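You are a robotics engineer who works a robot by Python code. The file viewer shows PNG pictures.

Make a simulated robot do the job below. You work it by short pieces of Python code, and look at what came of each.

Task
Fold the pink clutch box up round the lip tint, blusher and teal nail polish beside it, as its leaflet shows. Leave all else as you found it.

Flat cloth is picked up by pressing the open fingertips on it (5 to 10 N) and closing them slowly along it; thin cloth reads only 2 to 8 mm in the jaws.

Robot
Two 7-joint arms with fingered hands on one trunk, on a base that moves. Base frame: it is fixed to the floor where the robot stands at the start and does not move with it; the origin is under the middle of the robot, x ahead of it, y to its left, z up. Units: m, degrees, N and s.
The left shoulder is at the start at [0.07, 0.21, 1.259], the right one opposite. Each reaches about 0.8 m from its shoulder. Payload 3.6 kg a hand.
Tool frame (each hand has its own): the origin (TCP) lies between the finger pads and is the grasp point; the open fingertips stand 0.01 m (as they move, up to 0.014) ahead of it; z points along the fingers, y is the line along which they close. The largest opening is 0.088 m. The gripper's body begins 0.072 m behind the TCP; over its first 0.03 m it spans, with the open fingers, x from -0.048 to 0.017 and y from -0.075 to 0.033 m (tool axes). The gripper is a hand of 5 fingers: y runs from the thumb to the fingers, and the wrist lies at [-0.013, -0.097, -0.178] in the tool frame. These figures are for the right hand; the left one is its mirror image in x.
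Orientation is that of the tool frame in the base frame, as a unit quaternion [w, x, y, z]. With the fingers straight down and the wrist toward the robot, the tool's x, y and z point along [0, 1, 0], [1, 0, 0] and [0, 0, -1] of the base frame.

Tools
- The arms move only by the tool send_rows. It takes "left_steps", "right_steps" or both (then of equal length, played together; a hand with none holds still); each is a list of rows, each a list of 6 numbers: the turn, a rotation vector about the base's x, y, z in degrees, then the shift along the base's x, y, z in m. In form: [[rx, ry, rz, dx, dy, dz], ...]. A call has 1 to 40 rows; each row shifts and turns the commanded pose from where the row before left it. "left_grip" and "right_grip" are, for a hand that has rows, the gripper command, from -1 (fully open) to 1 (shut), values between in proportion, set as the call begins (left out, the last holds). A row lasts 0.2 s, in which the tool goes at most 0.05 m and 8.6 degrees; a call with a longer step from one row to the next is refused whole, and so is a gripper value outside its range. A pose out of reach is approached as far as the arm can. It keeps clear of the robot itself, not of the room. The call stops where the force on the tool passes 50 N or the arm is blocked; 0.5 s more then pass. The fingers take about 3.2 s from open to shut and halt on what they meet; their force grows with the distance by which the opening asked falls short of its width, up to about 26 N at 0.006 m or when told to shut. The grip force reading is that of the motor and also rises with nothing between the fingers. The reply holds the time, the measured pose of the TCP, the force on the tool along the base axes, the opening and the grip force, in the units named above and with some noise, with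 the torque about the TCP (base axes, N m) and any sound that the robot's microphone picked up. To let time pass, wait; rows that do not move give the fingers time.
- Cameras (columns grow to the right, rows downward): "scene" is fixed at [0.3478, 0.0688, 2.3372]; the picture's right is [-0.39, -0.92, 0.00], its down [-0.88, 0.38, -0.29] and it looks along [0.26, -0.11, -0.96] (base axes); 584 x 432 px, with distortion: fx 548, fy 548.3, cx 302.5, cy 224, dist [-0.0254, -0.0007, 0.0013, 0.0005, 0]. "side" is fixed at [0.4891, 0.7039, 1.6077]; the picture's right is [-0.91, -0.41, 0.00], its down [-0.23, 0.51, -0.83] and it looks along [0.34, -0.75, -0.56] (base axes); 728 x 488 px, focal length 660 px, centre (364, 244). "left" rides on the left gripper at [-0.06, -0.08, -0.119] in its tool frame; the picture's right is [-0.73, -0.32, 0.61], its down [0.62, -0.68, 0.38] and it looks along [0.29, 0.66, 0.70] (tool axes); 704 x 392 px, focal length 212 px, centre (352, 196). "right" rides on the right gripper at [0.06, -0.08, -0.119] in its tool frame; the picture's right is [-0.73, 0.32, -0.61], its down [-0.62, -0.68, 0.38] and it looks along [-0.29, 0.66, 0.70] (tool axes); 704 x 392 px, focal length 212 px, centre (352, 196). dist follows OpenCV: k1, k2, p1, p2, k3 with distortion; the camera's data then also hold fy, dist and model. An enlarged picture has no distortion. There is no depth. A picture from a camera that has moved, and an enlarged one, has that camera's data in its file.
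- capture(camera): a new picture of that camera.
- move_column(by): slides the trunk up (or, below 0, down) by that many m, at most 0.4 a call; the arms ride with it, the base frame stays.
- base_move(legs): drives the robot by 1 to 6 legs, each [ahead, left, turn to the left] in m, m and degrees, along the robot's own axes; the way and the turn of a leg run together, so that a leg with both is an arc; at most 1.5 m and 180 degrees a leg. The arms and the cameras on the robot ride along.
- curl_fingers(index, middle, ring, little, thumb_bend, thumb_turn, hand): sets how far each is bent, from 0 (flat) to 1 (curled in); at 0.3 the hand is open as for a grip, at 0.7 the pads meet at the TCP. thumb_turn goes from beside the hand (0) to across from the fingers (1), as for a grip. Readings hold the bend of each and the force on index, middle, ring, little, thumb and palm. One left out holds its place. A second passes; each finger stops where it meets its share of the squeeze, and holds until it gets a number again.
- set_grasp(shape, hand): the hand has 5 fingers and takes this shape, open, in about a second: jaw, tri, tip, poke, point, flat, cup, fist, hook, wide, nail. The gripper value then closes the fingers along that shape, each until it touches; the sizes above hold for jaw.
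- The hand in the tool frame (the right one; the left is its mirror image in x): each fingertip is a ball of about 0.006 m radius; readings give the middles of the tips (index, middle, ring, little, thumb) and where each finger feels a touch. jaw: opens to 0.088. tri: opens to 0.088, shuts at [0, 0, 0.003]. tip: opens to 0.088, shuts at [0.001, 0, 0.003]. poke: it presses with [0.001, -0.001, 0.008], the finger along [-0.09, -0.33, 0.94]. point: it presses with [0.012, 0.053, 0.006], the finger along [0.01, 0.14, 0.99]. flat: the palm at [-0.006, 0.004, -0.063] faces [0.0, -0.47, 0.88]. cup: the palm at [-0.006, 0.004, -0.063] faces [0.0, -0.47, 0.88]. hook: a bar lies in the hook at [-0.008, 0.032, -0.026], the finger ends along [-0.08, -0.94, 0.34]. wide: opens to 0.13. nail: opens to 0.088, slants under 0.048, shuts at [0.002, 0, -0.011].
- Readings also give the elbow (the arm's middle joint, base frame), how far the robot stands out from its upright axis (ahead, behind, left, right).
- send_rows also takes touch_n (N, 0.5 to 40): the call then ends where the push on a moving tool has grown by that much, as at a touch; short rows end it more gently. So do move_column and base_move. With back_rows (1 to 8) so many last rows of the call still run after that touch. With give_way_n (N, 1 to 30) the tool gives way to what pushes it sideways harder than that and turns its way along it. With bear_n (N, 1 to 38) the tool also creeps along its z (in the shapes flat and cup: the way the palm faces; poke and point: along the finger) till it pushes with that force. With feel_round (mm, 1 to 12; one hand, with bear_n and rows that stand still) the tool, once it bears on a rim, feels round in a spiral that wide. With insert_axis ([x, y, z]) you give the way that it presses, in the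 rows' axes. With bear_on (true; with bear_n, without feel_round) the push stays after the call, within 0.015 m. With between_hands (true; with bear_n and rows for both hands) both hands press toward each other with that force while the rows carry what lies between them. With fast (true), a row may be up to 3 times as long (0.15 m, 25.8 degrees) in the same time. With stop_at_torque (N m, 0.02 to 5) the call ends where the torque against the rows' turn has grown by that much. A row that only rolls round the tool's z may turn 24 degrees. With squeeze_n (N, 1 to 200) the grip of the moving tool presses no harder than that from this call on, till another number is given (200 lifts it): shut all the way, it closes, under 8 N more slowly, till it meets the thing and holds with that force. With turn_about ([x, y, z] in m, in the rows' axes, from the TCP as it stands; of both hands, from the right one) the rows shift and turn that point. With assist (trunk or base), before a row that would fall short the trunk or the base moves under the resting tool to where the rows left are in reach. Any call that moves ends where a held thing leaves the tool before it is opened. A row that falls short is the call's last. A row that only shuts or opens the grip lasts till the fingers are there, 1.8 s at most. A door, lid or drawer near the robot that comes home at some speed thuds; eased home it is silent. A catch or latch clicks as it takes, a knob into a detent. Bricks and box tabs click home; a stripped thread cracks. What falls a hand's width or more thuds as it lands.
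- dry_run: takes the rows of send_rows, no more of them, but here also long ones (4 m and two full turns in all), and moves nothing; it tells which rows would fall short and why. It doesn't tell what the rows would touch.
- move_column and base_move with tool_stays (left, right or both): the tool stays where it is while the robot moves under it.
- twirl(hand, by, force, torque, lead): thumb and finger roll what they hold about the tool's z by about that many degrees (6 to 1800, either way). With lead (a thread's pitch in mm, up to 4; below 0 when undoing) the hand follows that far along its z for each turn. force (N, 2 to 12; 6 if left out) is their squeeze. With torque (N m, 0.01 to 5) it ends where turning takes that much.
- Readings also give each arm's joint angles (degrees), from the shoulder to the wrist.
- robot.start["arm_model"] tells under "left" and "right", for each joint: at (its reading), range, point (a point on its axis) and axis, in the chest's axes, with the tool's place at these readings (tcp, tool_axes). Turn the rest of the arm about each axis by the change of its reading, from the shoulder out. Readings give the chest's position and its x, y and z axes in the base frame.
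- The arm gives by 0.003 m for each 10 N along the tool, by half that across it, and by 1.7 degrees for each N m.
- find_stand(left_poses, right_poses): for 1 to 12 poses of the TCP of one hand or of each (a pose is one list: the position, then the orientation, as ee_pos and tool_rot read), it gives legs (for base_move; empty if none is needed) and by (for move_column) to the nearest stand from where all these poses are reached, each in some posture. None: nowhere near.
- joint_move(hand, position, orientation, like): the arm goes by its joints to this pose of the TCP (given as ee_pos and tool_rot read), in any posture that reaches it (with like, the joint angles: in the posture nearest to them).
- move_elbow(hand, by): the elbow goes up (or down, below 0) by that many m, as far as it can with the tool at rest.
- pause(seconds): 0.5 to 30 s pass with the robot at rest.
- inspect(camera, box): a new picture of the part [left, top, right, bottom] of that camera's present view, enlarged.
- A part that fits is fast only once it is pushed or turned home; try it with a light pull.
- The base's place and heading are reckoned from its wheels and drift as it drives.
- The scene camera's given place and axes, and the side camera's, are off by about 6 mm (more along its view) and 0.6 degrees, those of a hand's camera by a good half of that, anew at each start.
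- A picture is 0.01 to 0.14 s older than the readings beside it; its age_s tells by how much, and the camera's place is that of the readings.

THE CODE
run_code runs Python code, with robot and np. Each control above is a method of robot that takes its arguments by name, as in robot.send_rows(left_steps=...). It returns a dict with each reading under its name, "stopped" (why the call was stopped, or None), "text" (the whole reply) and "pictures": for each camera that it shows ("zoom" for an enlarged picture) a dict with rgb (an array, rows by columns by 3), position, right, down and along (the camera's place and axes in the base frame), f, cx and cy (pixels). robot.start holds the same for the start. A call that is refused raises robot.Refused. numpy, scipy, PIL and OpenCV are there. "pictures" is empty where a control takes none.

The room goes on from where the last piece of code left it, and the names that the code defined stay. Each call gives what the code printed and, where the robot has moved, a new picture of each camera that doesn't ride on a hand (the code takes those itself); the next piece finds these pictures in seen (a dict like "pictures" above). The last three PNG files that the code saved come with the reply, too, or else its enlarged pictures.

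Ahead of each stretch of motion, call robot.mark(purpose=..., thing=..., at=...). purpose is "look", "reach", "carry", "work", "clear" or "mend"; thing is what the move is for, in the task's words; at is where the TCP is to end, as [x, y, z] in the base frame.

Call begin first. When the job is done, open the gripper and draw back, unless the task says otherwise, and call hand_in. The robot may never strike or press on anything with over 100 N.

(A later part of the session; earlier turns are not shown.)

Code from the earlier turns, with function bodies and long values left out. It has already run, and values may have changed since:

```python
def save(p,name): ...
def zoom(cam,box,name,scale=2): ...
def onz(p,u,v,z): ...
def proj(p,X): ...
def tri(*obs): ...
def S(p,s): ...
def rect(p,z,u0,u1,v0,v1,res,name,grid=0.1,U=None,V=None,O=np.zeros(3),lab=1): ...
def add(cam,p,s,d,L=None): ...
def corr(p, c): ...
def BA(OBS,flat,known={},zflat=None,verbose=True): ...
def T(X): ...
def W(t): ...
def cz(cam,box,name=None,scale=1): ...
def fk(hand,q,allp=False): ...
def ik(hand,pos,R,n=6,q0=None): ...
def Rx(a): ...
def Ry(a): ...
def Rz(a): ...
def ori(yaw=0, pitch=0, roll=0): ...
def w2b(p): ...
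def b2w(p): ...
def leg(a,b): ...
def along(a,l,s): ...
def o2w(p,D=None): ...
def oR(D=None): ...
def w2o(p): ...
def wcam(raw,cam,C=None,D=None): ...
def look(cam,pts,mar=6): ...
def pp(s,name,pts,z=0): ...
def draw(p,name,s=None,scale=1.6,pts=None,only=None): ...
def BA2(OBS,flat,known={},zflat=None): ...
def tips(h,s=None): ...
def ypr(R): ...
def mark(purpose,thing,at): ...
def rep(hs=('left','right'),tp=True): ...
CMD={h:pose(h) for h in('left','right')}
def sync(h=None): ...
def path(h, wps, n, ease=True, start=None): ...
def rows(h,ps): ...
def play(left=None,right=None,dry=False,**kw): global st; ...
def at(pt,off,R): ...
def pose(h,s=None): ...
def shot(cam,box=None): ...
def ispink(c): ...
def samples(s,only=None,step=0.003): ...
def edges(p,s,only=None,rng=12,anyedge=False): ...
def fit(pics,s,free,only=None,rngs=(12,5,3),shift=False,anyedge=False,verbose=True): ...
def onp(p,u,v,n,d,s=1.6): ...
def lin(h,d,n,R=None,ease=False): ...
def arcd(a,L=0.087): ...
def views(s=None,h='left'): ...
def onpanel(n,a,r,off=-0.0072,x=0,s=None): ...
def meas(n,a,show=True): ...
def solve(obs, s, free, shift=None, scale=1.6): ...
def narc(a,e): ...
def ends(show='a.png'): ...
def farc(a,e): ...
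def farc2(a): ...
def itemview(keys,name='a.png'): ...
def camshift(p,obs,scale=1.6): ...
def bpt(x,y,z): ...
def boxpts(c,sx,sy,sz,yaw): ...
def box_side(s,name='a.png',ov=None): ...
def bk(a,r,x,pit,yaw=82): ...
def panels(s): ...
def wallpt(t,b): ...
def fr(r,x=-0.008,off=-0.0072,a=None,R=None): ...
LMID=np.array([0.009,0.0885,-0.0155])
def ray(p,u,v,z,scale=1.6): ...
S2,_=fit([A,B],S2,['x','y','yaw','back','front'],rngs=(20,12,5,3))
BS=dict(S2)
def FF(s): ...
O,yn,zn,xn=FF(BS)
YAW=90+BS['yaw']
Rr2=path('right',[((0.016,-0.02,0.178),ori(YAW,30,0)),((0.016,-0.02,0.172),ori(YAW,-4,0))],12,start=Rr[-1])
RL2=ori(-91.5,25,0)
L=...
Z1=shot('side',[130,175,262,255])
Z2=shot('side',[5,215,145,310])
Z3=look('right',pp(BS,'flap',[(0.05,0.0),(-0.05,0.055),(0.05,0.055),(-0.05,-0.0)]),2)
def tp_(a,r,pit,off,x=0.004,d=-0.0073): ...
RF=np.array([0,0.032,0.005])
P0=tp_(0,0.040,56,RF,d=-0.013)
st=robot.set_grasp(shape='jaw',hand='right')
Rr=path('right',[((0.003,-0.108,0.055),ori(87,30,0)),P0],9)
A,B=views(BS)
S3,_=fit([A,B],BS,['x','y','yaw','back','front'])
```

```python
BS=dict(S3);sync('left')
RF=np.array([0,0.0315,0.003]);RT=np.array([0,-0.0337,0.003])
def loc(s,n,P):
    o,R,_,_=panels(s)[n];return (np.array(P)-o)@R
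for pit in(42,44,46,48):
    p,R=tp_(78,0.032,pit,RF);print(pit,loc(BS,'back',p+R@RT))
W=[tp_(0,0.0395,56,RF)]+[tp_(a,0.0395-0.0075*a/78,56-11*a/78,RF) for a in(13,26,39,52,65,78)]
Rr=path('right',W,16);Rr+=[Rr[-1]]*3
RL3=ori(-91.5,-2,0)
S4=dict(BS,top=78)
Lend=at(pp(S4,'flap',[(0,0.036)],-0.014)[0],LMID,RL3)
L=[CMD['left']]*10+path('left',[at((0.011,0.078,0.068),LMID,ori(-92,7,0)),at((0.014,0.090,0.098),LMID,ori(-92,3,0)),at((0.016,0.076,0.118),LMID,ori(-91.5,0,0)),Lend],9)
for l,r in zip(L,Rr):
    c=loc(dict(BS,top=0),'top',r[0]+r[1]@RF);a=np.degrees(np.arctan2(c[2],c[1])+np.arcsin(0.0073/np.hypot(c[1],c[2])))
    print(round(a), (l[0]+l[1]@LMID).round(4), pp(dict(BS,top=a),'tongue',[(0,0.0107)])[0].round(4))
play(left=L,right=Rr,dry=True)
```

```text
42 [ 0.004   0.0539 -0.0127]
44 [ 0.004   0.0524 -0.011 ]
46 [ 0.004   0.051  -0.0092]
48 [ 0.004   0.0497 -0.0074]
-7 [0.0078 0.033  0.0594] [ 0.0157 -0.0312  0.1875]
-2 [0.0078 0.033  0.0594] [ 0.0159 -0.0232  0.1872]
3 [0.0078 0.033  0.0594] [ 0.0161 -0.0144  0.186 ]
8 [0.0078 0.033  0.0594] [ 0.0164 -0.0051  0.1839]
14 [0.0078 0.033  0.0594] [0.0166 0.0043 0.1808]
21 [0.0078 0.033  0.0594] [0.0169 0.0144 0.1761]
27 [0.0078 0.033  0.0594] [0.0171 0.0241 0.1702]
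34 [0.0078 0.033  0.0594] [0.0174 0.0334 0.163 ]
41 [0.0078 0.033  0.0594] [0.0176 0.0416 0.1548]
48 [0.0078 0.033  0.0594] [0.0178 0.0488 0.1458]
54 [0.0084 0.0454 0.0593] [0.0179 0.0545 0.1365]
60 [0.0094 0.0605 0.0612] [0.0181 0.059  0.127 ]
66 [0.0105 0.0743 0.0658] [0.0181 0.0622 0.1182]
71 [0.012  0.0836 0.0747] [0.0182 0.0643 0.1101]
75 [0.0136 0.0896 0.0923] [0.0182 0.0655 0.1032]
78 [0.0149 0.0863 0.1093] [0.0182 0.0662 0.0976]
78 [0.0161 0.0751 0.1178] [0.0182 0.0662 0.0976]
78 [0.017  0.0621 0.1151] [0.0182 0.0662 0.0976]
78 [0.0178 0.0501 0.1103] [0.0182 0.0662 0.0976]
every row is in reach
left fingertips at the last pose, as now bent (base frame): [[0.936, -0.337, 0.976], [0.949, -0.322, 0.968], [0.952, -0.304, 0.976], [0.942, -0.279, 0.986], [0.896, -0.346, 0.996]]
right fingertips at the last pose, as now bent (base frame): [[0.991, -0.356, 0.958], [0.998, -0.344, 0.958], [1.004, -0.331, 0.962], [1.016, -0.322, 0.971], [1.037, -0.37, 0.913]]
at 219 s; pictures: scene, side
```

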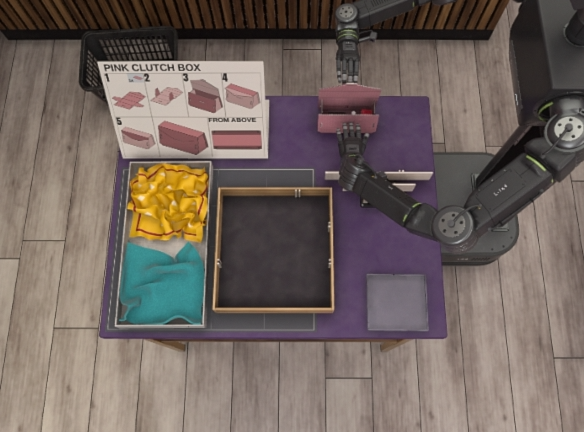

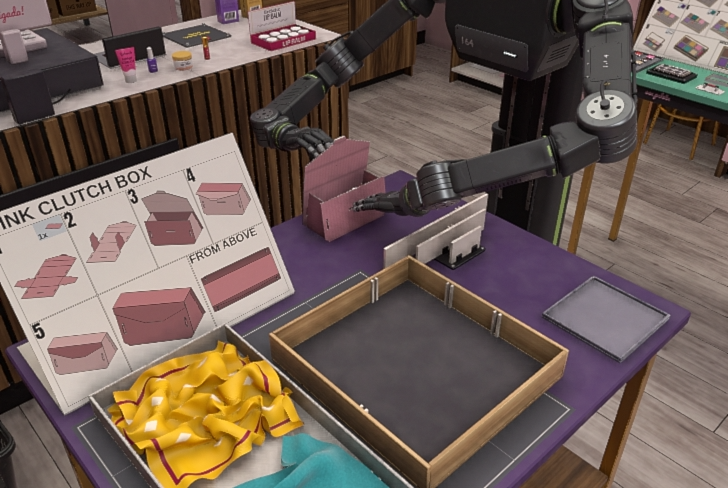

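```python
W=[tp_(0,0.0395,56,RF)]+[tp_(a,0.0395-0.008*a/78,56-9*a/78,RF) for a in(13,26,39,52,65,78)]
Rr=path('right',W,15);Rr+=[Rr[-1]]*5
L=[CMD['left']]*11+L[10:]
mark('work','pink clutch box top',Rr[-1][0])
play(left=L,right=Rr);rep()
A,B=views(S4);S4,_=fit([A,B],S4,['x','y','yaw','back','front','top','flap'],rngs=(20,12,5,3));draw(A,'a.png',S4,pts=np.vstack([tips('right'),tips('left')]));draw(B,'b.png',S4,pts=tips('right'))
```

```text
t 223.8 stopped: None []
["left joints allow a turn about the tool's z of: [60.0, -20.0]", "right joints allow a turn about the tool's z of: [60.0, -30.0]"]
left [0.0126 0.1379 0.1001] [-91.3  -2.1  -0.1] F [ 0.   0.4 -0.6] w 0.0 g 0.1 ff [0.0, 0.1, 0.1, 0.1, 0.0, 0.1] q [ 80.  41. -96.  89. -70.  53. 126.] []
  tips [[1.3, 56.7, 116.7], [20.2, 48.5, 113.0], [38.0, 54.4, 117.4], [56.3, 72.3, 129.1], [-22.0, 90.3, 137.3]]
right [ 0.0098 -0.0237  0.0805] [88.5 46.9 -0.2] F [ 0.8 -1.1  3. ] w 0.0517 g 0.1 ff [0.1, 3.3, 0.0, 0.0, 0.1, 0.1] q [ 36.  33. -47.  72. 134. -64. -96.] [('right_touch', [None, [-0.0092, 0.0312, 0.0102], None, None, None])]
  tips [[3.9, 0.0, 101.8], [18.9, -0.1, 100.5], [32.7, -2.5, 105.0], [46.7, -9.5, 113.6], [9.0, -44.4, 53.7]]
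n [218, 165] med 0.49 {'x': 0.0172, 'y': -0.0033, 'yaw': -1.533, 'back': 98.9194, 'front': 97.7967, 'top': 72.9387, 'flap': 1.6974} shift []
at 224 s; pictures: scene, side, a.png, b.png
```

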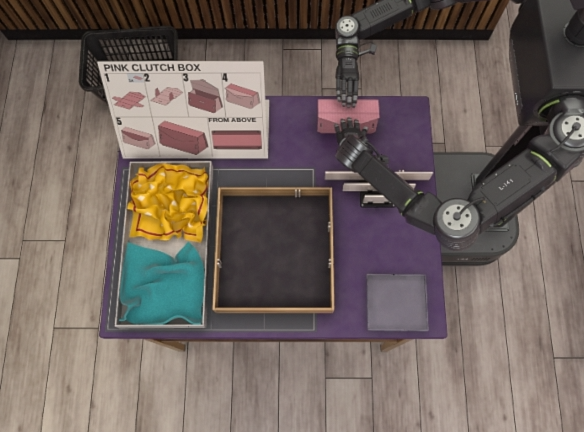

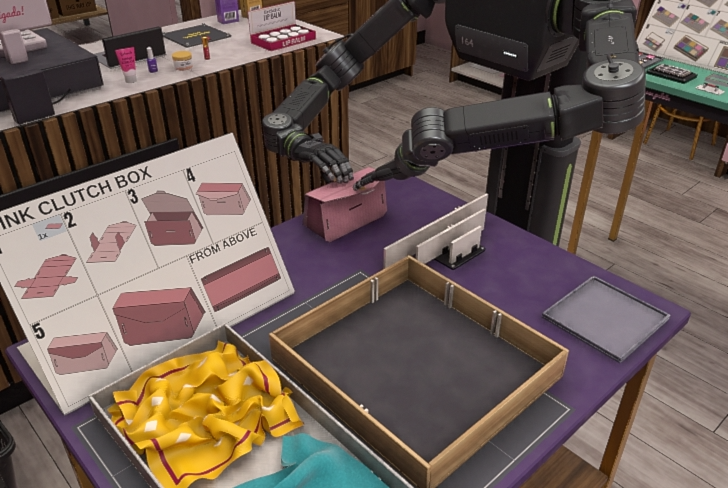

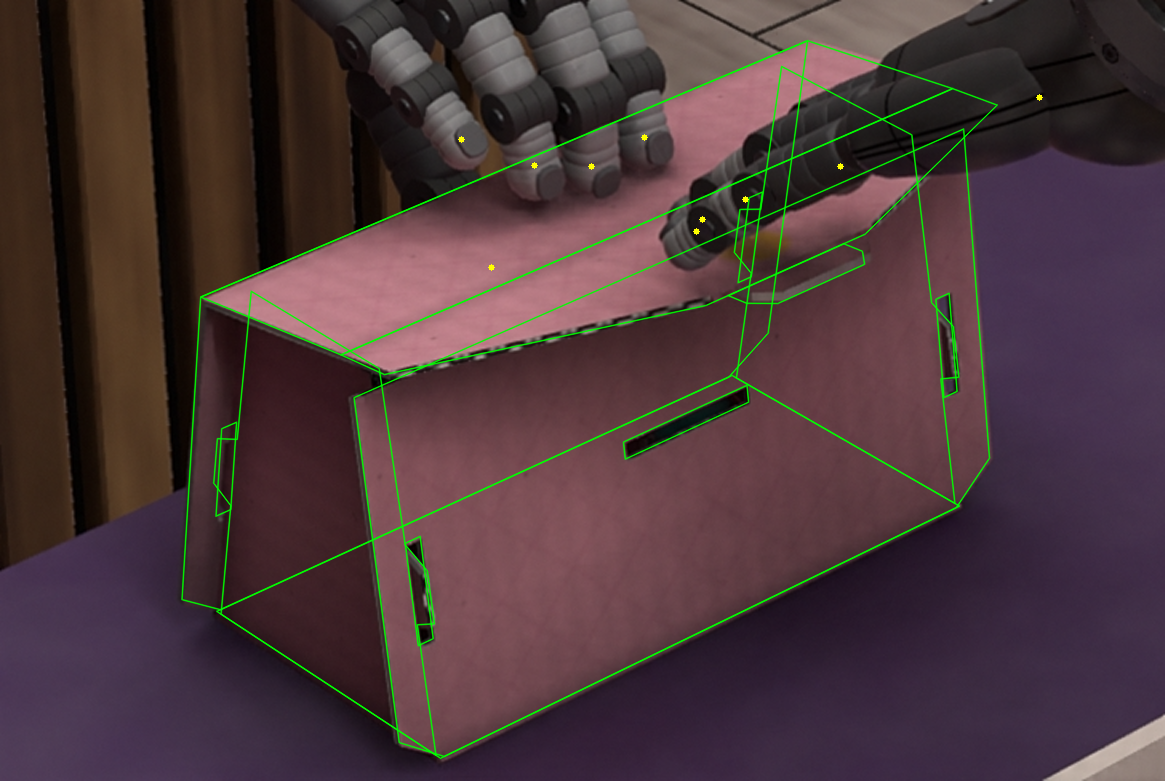

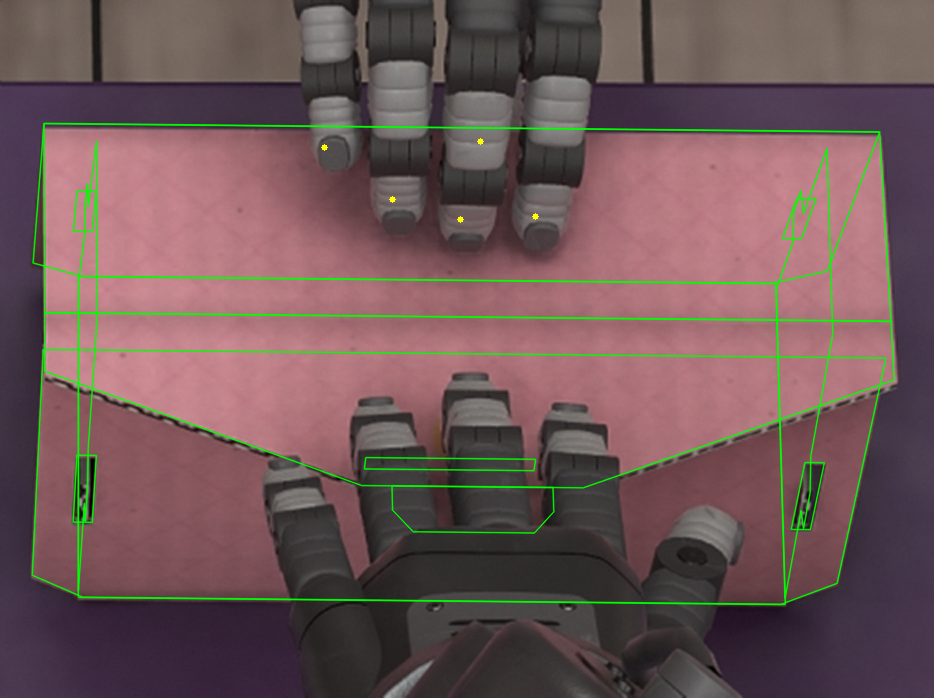

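```python
S5=dict(S4,top=76,flap=0)
def fl(a,r,pit,s=None,x=0.002,d=-0.0075): return at(onpanel('flap',a,r,d,x,S5 if s is None else s),LMID,ori(-91.5,pit,0))
c=CMD['right'][0]+CMD['right'][1]@RF
Rr=path('right',[at(c+[0,0.0003,-0.0015],RF,ori(YAW,52,0))],4);Rr+=[Rr[-1]]*6
L=path('left',[fl(0,0.036,-2)]+[fl(a,0.036-0.005*a/55,-2+8*a/55) for a in(14,28,42,55)],10)
play(left=L,right=Rr,dry=True)
mark('work','pink clutch box flap',L[-1][0])
play(left=L,right=Rr);rep()
S6=dict(S5,flap=55)
A,B=views(S6);S6,_=fit([A,B],S6,['x','y','yaw','back','front','top','flap'],only=['far','near','front','back','top','flap'],rngs=(20,12,5,3));draw(A,'a.png',S6,pts=np.vstack([tips('right'),tips('left')]));draw(A,'b.png')
Z3=look('left',pp(S6,'flap',[(0.085,0.0),(-0.085,0.06),(0.085,0.06),(-0.085,-0.0)]),5);draw(Z3,'c.png')
```

```text
every row is in reach
left fingertips at the last pose, as now bent (base frame): [[0.94, -0.34, 0.939], [0.955, -0.326, 0.937], [0.955, -0.306, 0.939], [0.945, -0.281, 0.947], [0.898, -0.348, 0.954]]
right fingertips at the last pose, as now bent (base frame): [[0.992, -0.357, 0.958], [0.997, -0.343, 0.956], [1.005, -0.331, 0.96], [1.017, -0.322, 0.968], [1.031, -0.367, 0.907]]
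t 226.4 stopped: None []
["left joints allow a turn about the tool's z of: [70.0, -20.0]", "right joints allow a turn about the tool's z of: [110.0, -20.0]"]
left [0.0096 0.132  0.0521] [-91.4   6.6   0.2] F [0.3 3.2 2.9] w 0.0 g 0.1 ff [0.0, 4.5, 0.1, 0.0, 0.0, 0.0] q [ 69.  41. -92.  84. -63.  48. 113.] [('left_touch', [None, [0.0103, 0.0907, -0.0132], None, None, None])]
  tips [[-1.8, 54.2, 80.8], [17.5, 44.9, 78.2], [34.9, 52.1, 81.9], [53.2, 71.5, 90.8], [-25.1, 90.6, 96.1]]
right [ 0.0106 -0.0215  0.0752] [88.6 51.3 -0.1] F [-1.2 -1.2  0.1] w 0.0518 g 0.1 ff [0.1, 0.0, 0.1, 0.0, 1.3, 0.0] q [  34.   30.  -45.   68.  137.  -67. -100.] [('right_touch', [None, None, None, None, [0.0, -0.0311, 0.0064]])]
  tips [[5.7, 1.3, 98.3], [20.3, 1.6, 97.6], [33.5, -2.1, 101.2], [47.5, -9.8, 109.2], [9.6, -40.7, 48.0]]
n [132, 164] med 0.51 {'x': 0.0167, 'y': -0.0055, 'yaw': -2.1015, 'back': 98.8885, 'front': 98.376, 'top': 80.5208, 'flap': 39.2829} shift []
at 226 s; pictures: scene, side, a.png, b.png, c.png
```

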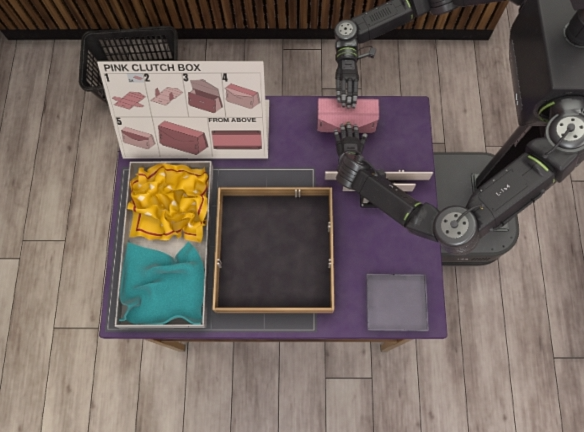

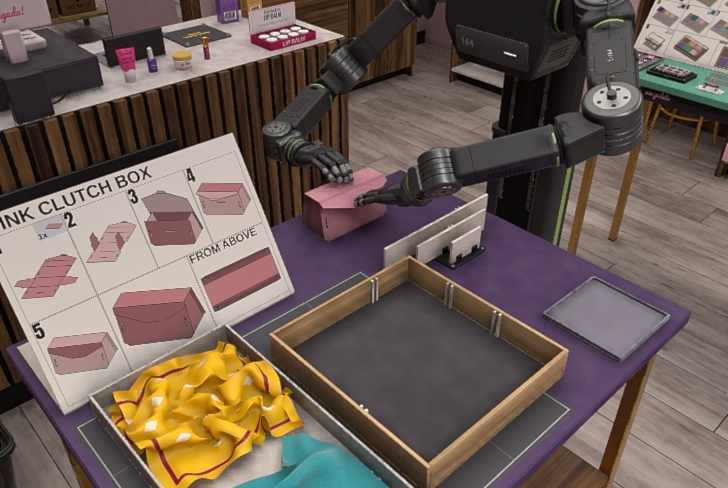

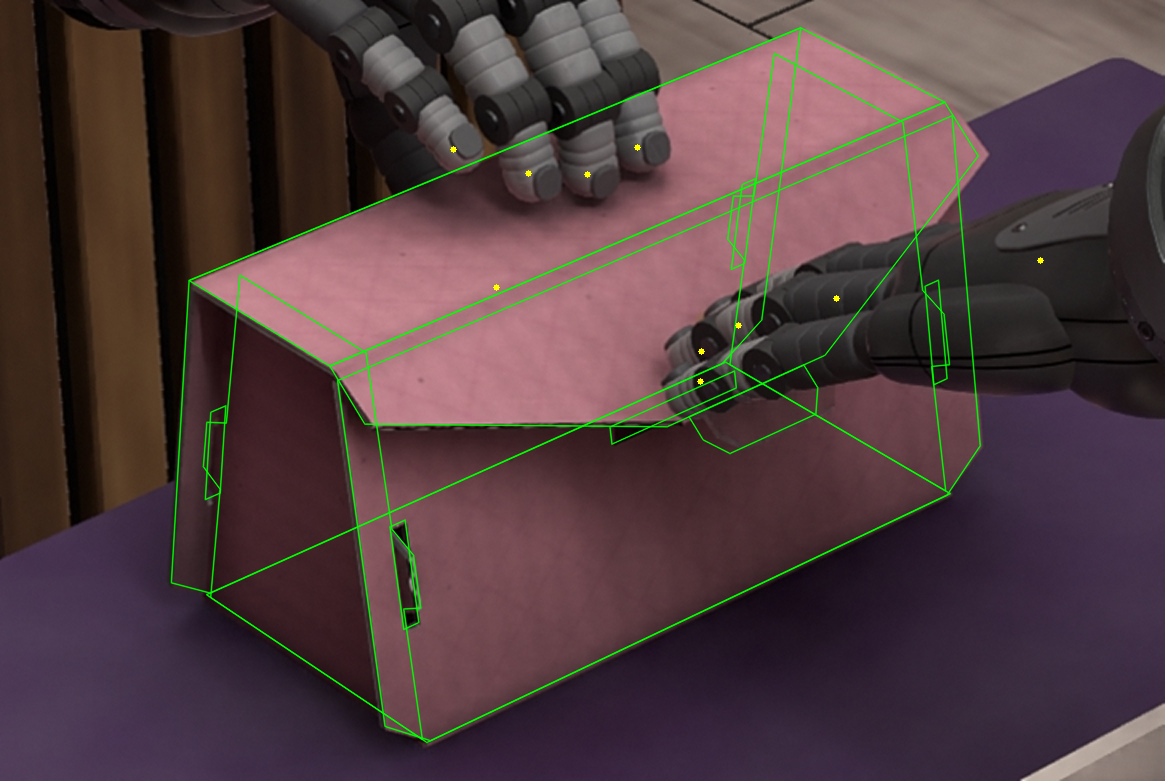

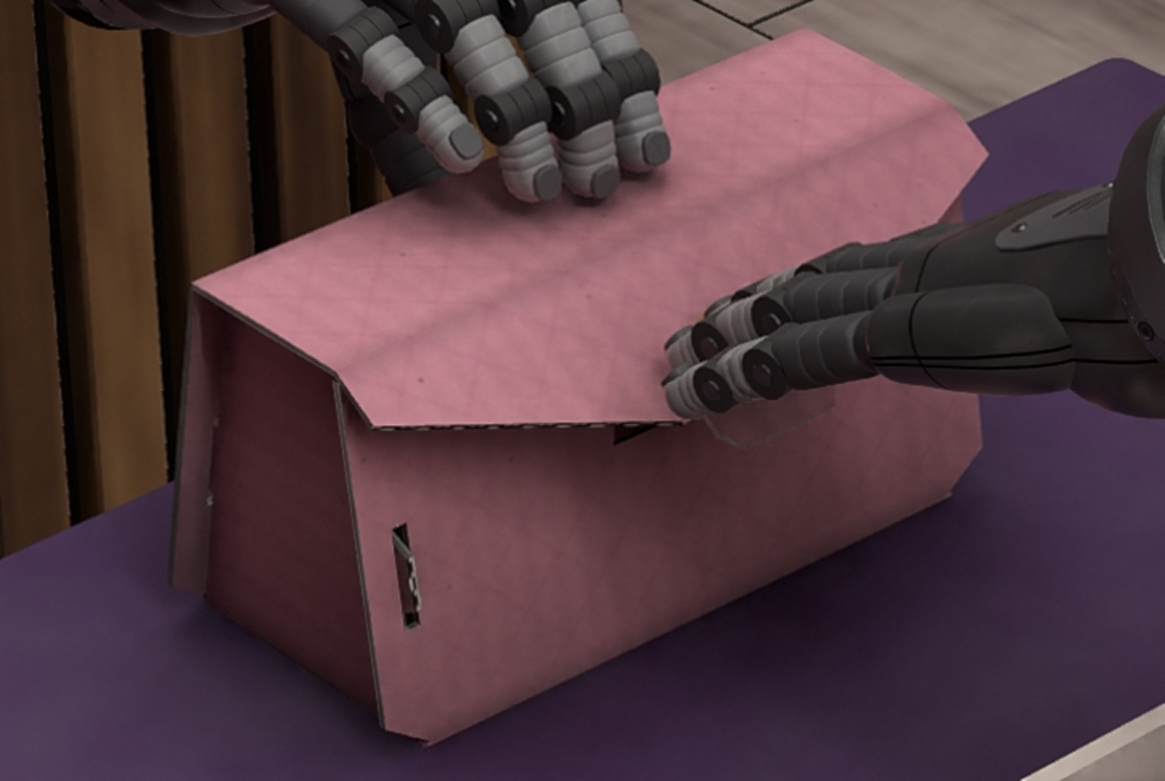

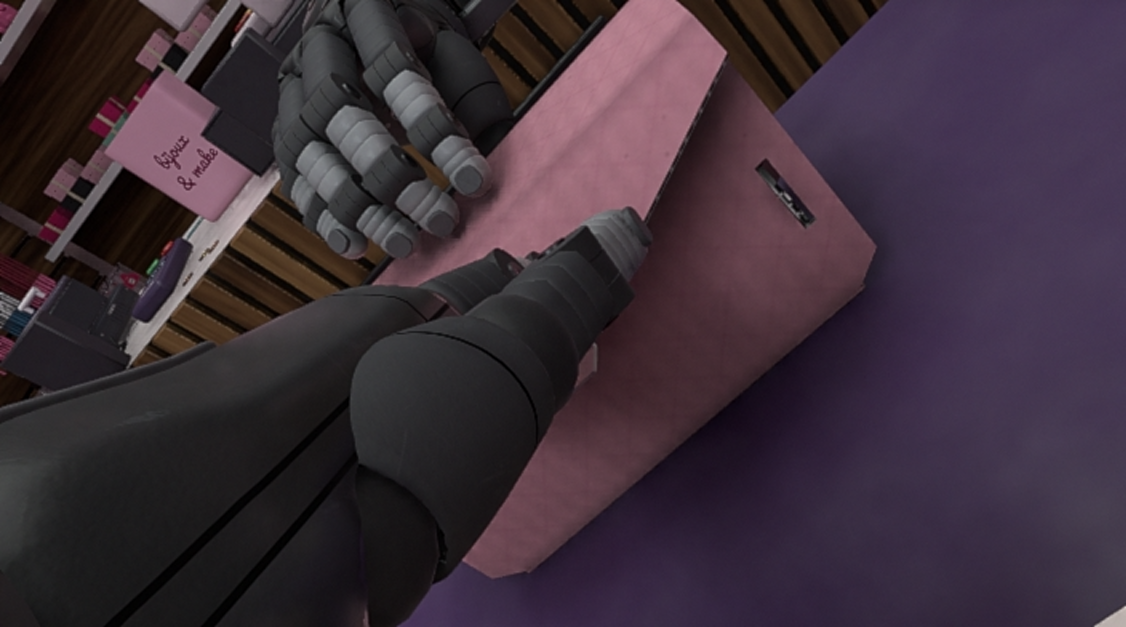

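```python
t_=-0.0013
S7=solve([(A,'top',(-0.085,0,t_),193,284),(A,'top',(0.085,0,t_),801,29),(A,'flap',(-0.085,0,t_),334,372),(A,'flap',(0.085,0,t_),953,105),(A,'flap',(-0.085,0.014,t_),374,427),(A,'flap',(0.085,0.014,t_),989,154),(A,'flap',(-0.022,0.0403,t_),682,422),(A,'front',(-0.075,0,t_),950,495),(A,'front',(0.075,0,t_),427,742)],S6,['x','y','yaw','back','top','flap'])
print(panels(S6)['flap'][2])
print(loc(S7,'flap',tips('left')[1]),loc(S7,'flap',CMD['left'][0]+CMD['left'][1]@LMID),CMD['left'][0]+CMD['left'][1]@LMID,st['left_fingertips'][1])
print(loc(S7,'back',tips('right')[4]),loc(S7,'top',tips('right')[1]))
draw(A,'a.png',S7)
Z1=look('side',pp(S7,'flap',[(0.03,0.02),(-0.03,0.06),(0.03,0.06),(-0.03,0.02)]),2);draw(Z1,'b.png')
Z2=look('side',pp(S7,'flap',[(-0.1,-0.02),(-0.06,0.03),(-0.1,0.03),(-0.06,-0.02)]),2);draw(Z2,'c.png')
```

```text
{'x': 0.0175, 'y': -0.0061, 'yaw': -1.953, 'back': 100.8184, 'top': 78.6945, 'flap': 33.0225} [] res 1.7
[(0.085, 0), (0.085, 0.014), (0.022, 0.0403), (-0.022, 0.0403), (-0.085, 0.014), (-0.085, 0)]
[ 0.0017  0.0271 -0.0044] [ 0.0027  0.0293 -0.0013] [0.0165 0.0452 0.0744] [0.0101, 0.0893, -0.0159]
[ 0.0067  0.047  -0.0058] [-0.0025  0.0291 -0.0087]
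at 226 s; pictures: a.png, b.png, c.png
```

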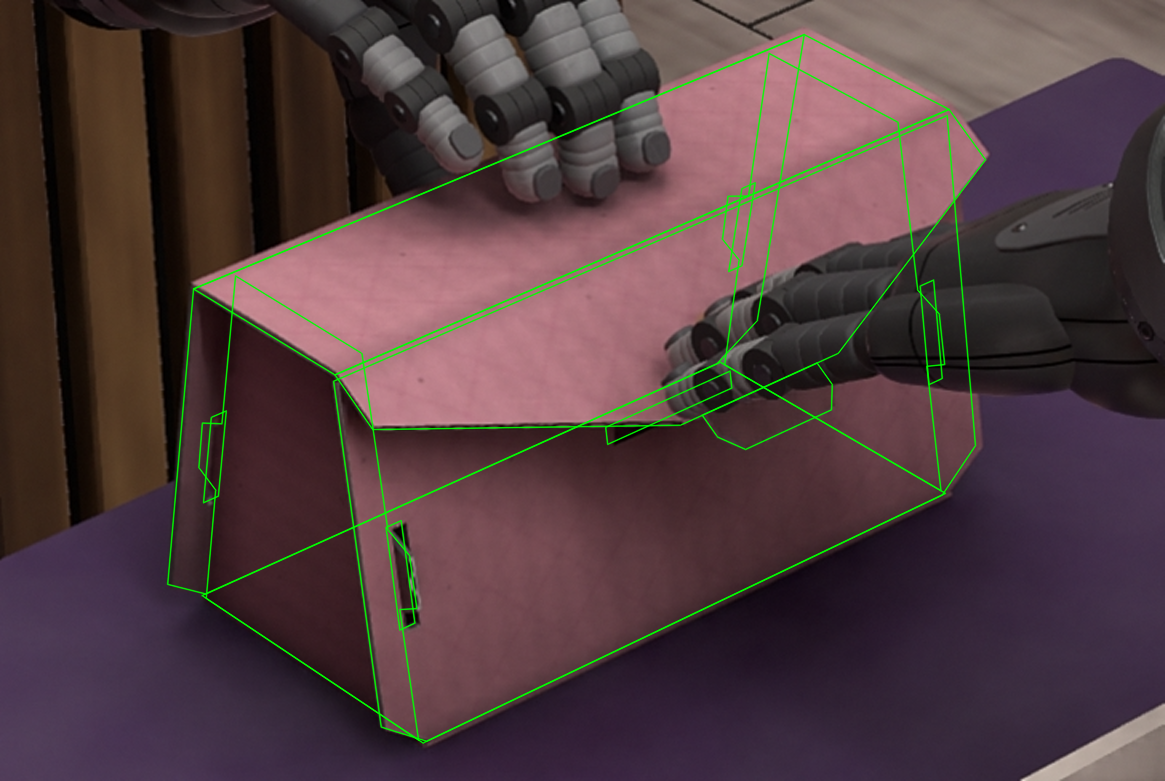

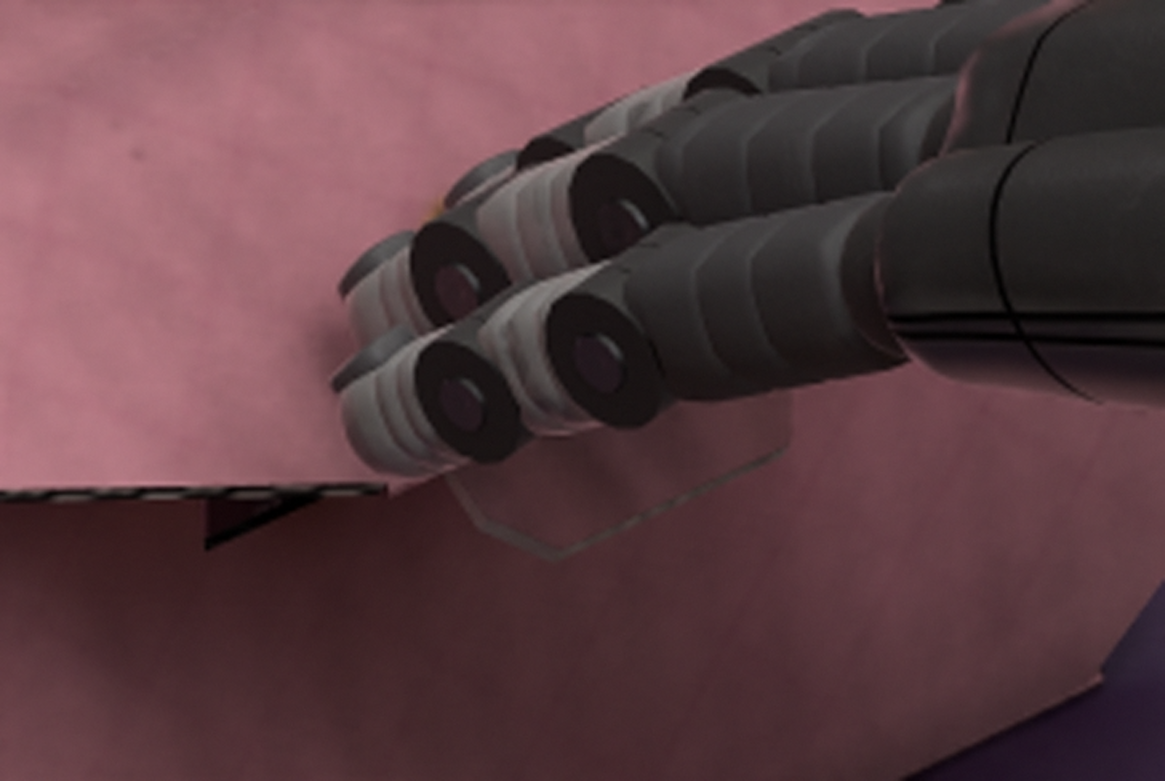

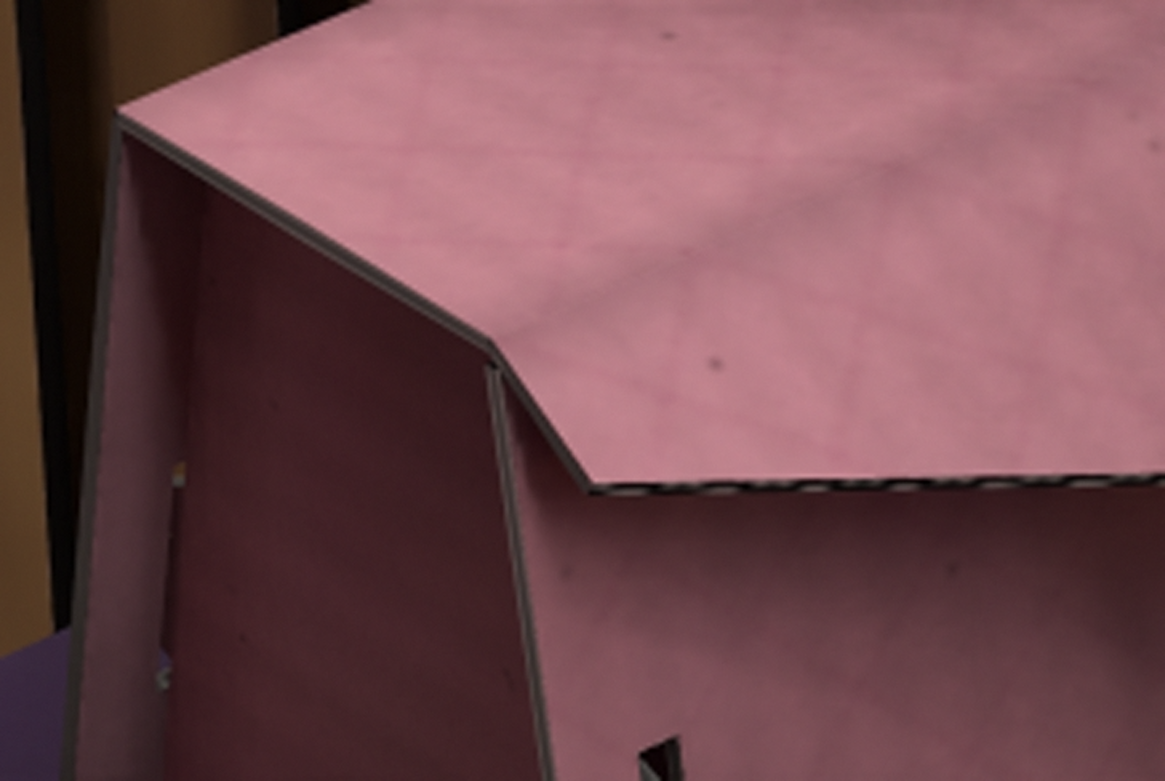

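```python
L=path('left',[fl(a,0.0293-0.001*(a-33)/47,6+12*(a-33)/47,S7,x=0.0027+0.002*(a-33)/47,d=-0.0013) for a in(45,57,69,80)],9)
print((L[-1][0]+L[-1][1]@LMID))
play(left=L,dry=True)
mark('work','pink clutch box flap',L[-1][0])
play(left=L,touch_n=7,squeeze_n=200);rep()
S8=dict(S7,flap=78,front=100)
A,B=views(S8);draw(A,'a.png',S8,pts=np.vstack([tips('right'),tips('left')]));draw(A,'b.png')
Z3=look('left',pp(S8,'flap',[(0.085,0.0),(-0.085,0.06),(0.085,0.06),(-0.085,-0.0)]),5);draw(Z3,'c.png')
```

```text
[0.0139 0.0262 0.0615]
every row is in reach
left fingertips at the last pose, as now bent (base frame): [[0.956, -0.349, 0.924], [0.972, -0.334, 0.923], [0.971, -0.316, 0.924], [0.959, -0.29, 0.928], [0.911, -0.356, 0.932]]
t 228.9 stopped: None []
["left joints allow a turn about the tool's z of: [60.0, -30.0]"]
left [0.0079 0.1063 0.0209] [-91.2  18.7  -0.1] F [0.6 5.3 3. ] w 0.0 g 0.1 ff [0.0, 5.6, 0.0, 0.0, 0.1, 0.0] q [ 58.  38. -83.  76. -52.  47.  96.] [('left_touch', [None, [0.0097, 0.0945, -0.0158], None, None, None])]
  tips [[-2.8, 36.3, 65.4], [16.0, 28.1, 64.8], [33.9, 34.4, 66.6], [52.2, 55.3, 70.9], [-26.1, 74.9, 72.9]]
right [ 0.0112 -0.0223  0.0753] [88.4 51.2  0. ] F [-1.3 -2.8  0. ] w 0.0512 g 0.0 ff [0.0, 0.1, 0.0, 0.0, 3.7, 0.0] q [  35.   31.  -46.   68.  138.  -66. -101.] [('right_touch', [None, None, None, None, [0.0002, -0.0318, 0.0066]])]
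  tips [[6.3, 0.5, 98.4], [20.9, 0.8, 97.7], [34.1, -3.0, 101.3], [48.1, -10.7, 109.3], [10.0, -41.6, 48.1]]
at 229 s; pictures: scene, side, a.png, b.png, c.png
```

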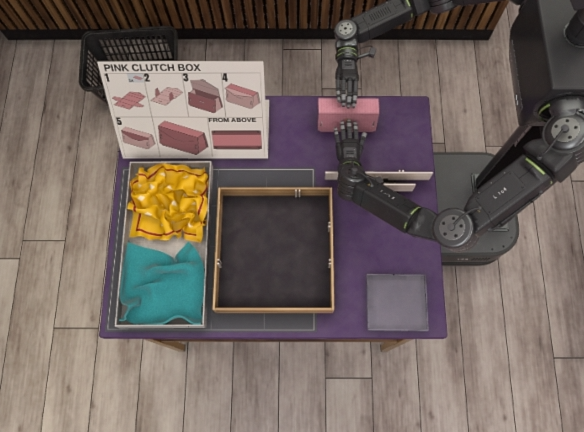

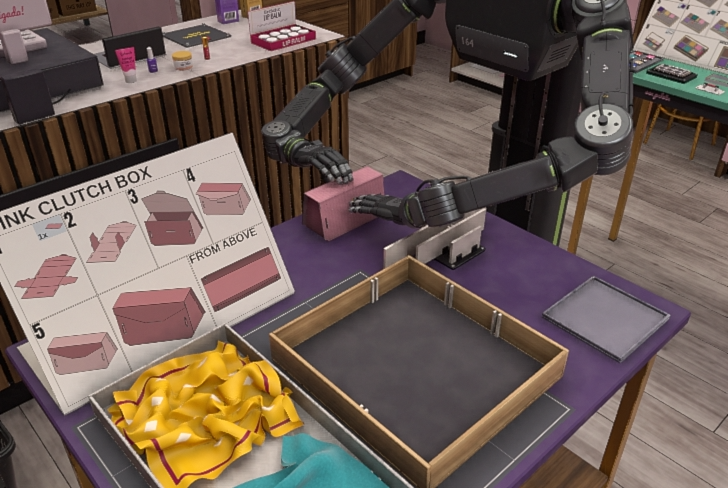

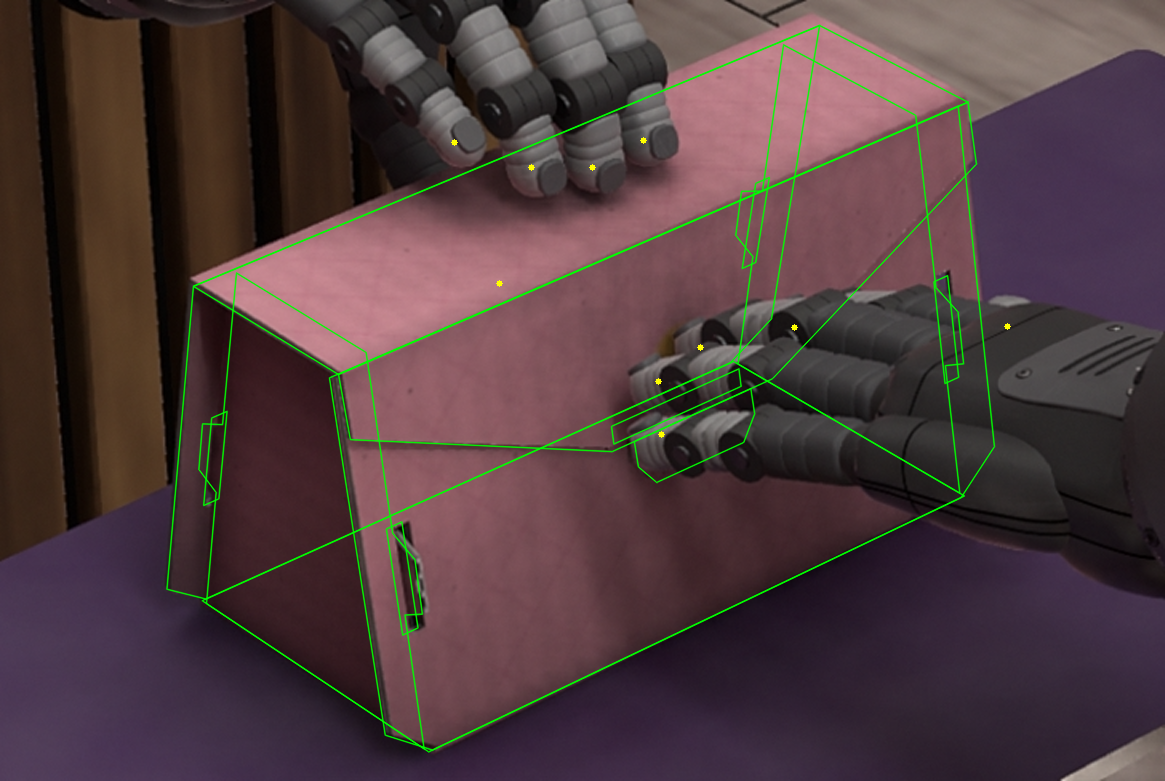

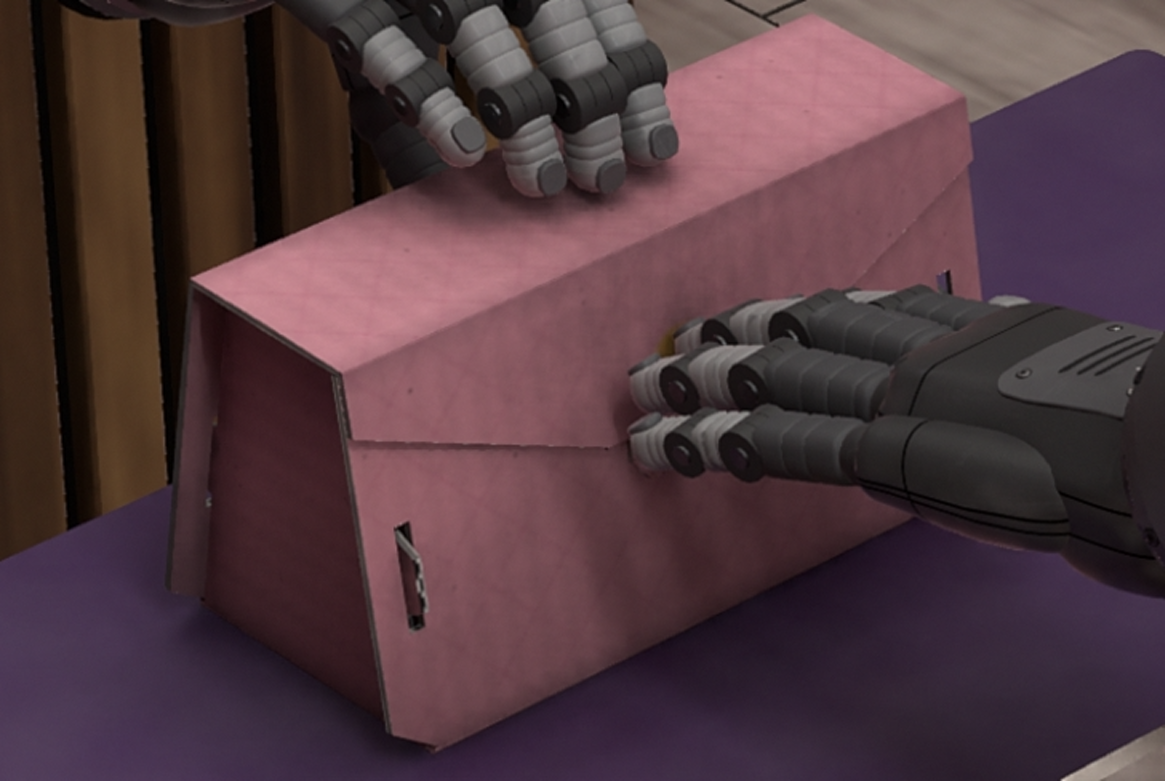

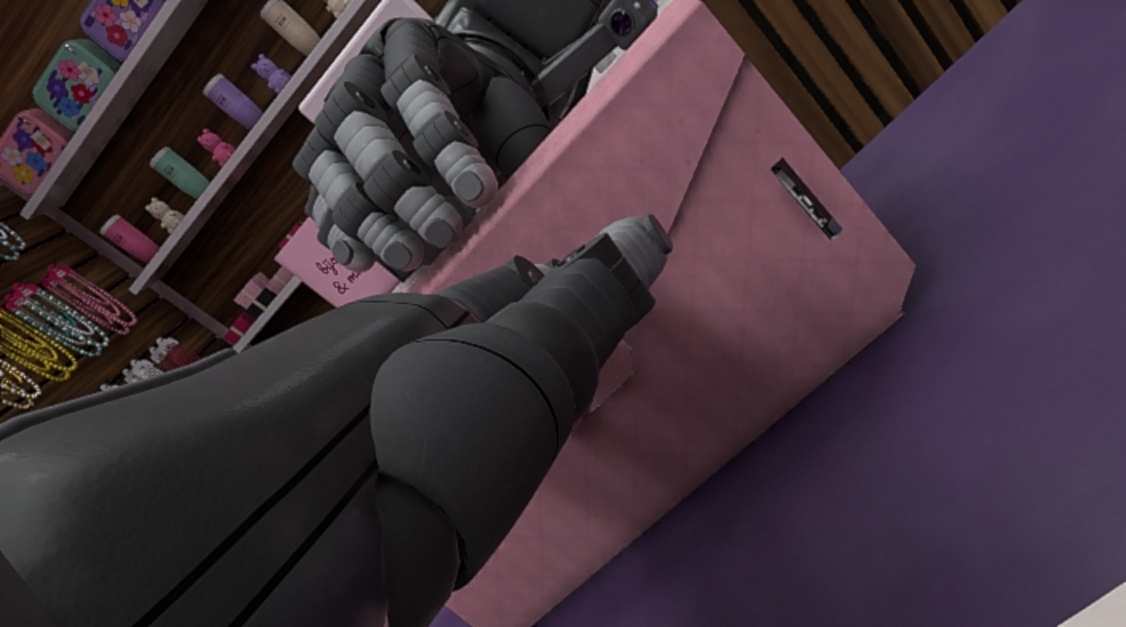

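```python
Z1=look('left',pp(S8,'flap',[(0.04,0.02),(-0.03,0.065),(0.04,0.065),(-0.03,0.02)]),2);draw(Z1,'a.png')
Z2=look('side',pp(S8,'flap',[(-0.095,-0.005),(-0.0,0.06),(-0.095,0.06),(-0.0,0.02)]),2);draw(Z2,'b.png')
draw(B,'c.png')
print(st['text'])
```

```text
time: 228.9
left_ee_pos: [0.894, -0.3111, 0.8814]
left_tool_rot: [0.136, 0.822, 0.546, 0.089]
left_wrist_force: [-4.7, 2.5, 3.0]
left_ft_torque: [-0.22, -0.47, 0.13]
left_width: 0.0
left_grasp_force: 0.1
left_shape: flat
left_bend: [0.0, 0.01, 0.0, 0.0, 0.7, 0.0]
left_finger forces: [0.0, 5.6, 0.0, 0.0, 0.1, 0.0]
left_fingertips: [[-0.0094, 0.0808, -0.0196], [0.0096, 0.088, -0.0165], [0.0273, 0.0822, -0.0204], [0.0452, 0.0635, -0.0314], [-0.0335, 0.047, -0.0389]]
left_touch: [-, [0.0097, 0.0945, -0.0158], -, -, -]
left_joint angles: [57.6, 37.8, -82.9, 75.8, -51.8, 47.3, 95.8]
left_elbow: [0.5305, -0.3924, 1.1219]
right_ee_pos: [1.0153, -0.36, 0.9348]
right_tool_rot: [-0.238, -0.496, 0.753, 0.361]
right_wrist_force: [2.1, -2.2, 0.0]
right_ft_torque: [-0.05, -0.1, -0.03]
right_width: 0.0512
right_grasp_force: 0.0
right_shape: jaw
right_bend: [0.47, 0.46, 0.46, 0.47, 0.47, 1.0]
right_finger forces: [0.0, 0.1, 0.0, 0.0, 3.7, 0.0]
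right_fingertips: [[0.0055, 0.0322, 0.0032], [-0.0091, 0.0321, 0.0042], [-0.0224, 0.0327, -0.0007], [-0.0366, 0.0344, -0.0114], [0.0006, -0.0333, 0.002]]
right_touch: [-, -, -, -, [0.0002, -0.0318, 0.0066]]
right_joint angles: [34.9, 30.7, -46.2, 67.5, 138.5, -66.4, -101.1]
right_elbow: [1.187, -0.7143, 1.0465]
left joints allow a turn about the tool's z of: [60.0, -30.0]
trunk travel left (down, up): [-0.794, 0.146]
robot x, y, heading: [0.7709, -0.8041, 67.8]
stands out: [0.566, 0.267, 0.445, 0.425]
chest position: [0.7691, -0.8026, 1.2587]
chest axes: [[0.3776, 0.926, -0.0027], [-0.926, 0.3776, -0.0003], [0.0007, 0.0026, 1.0]]
at 229 s; pictures: a.png, b.png, c.png
```

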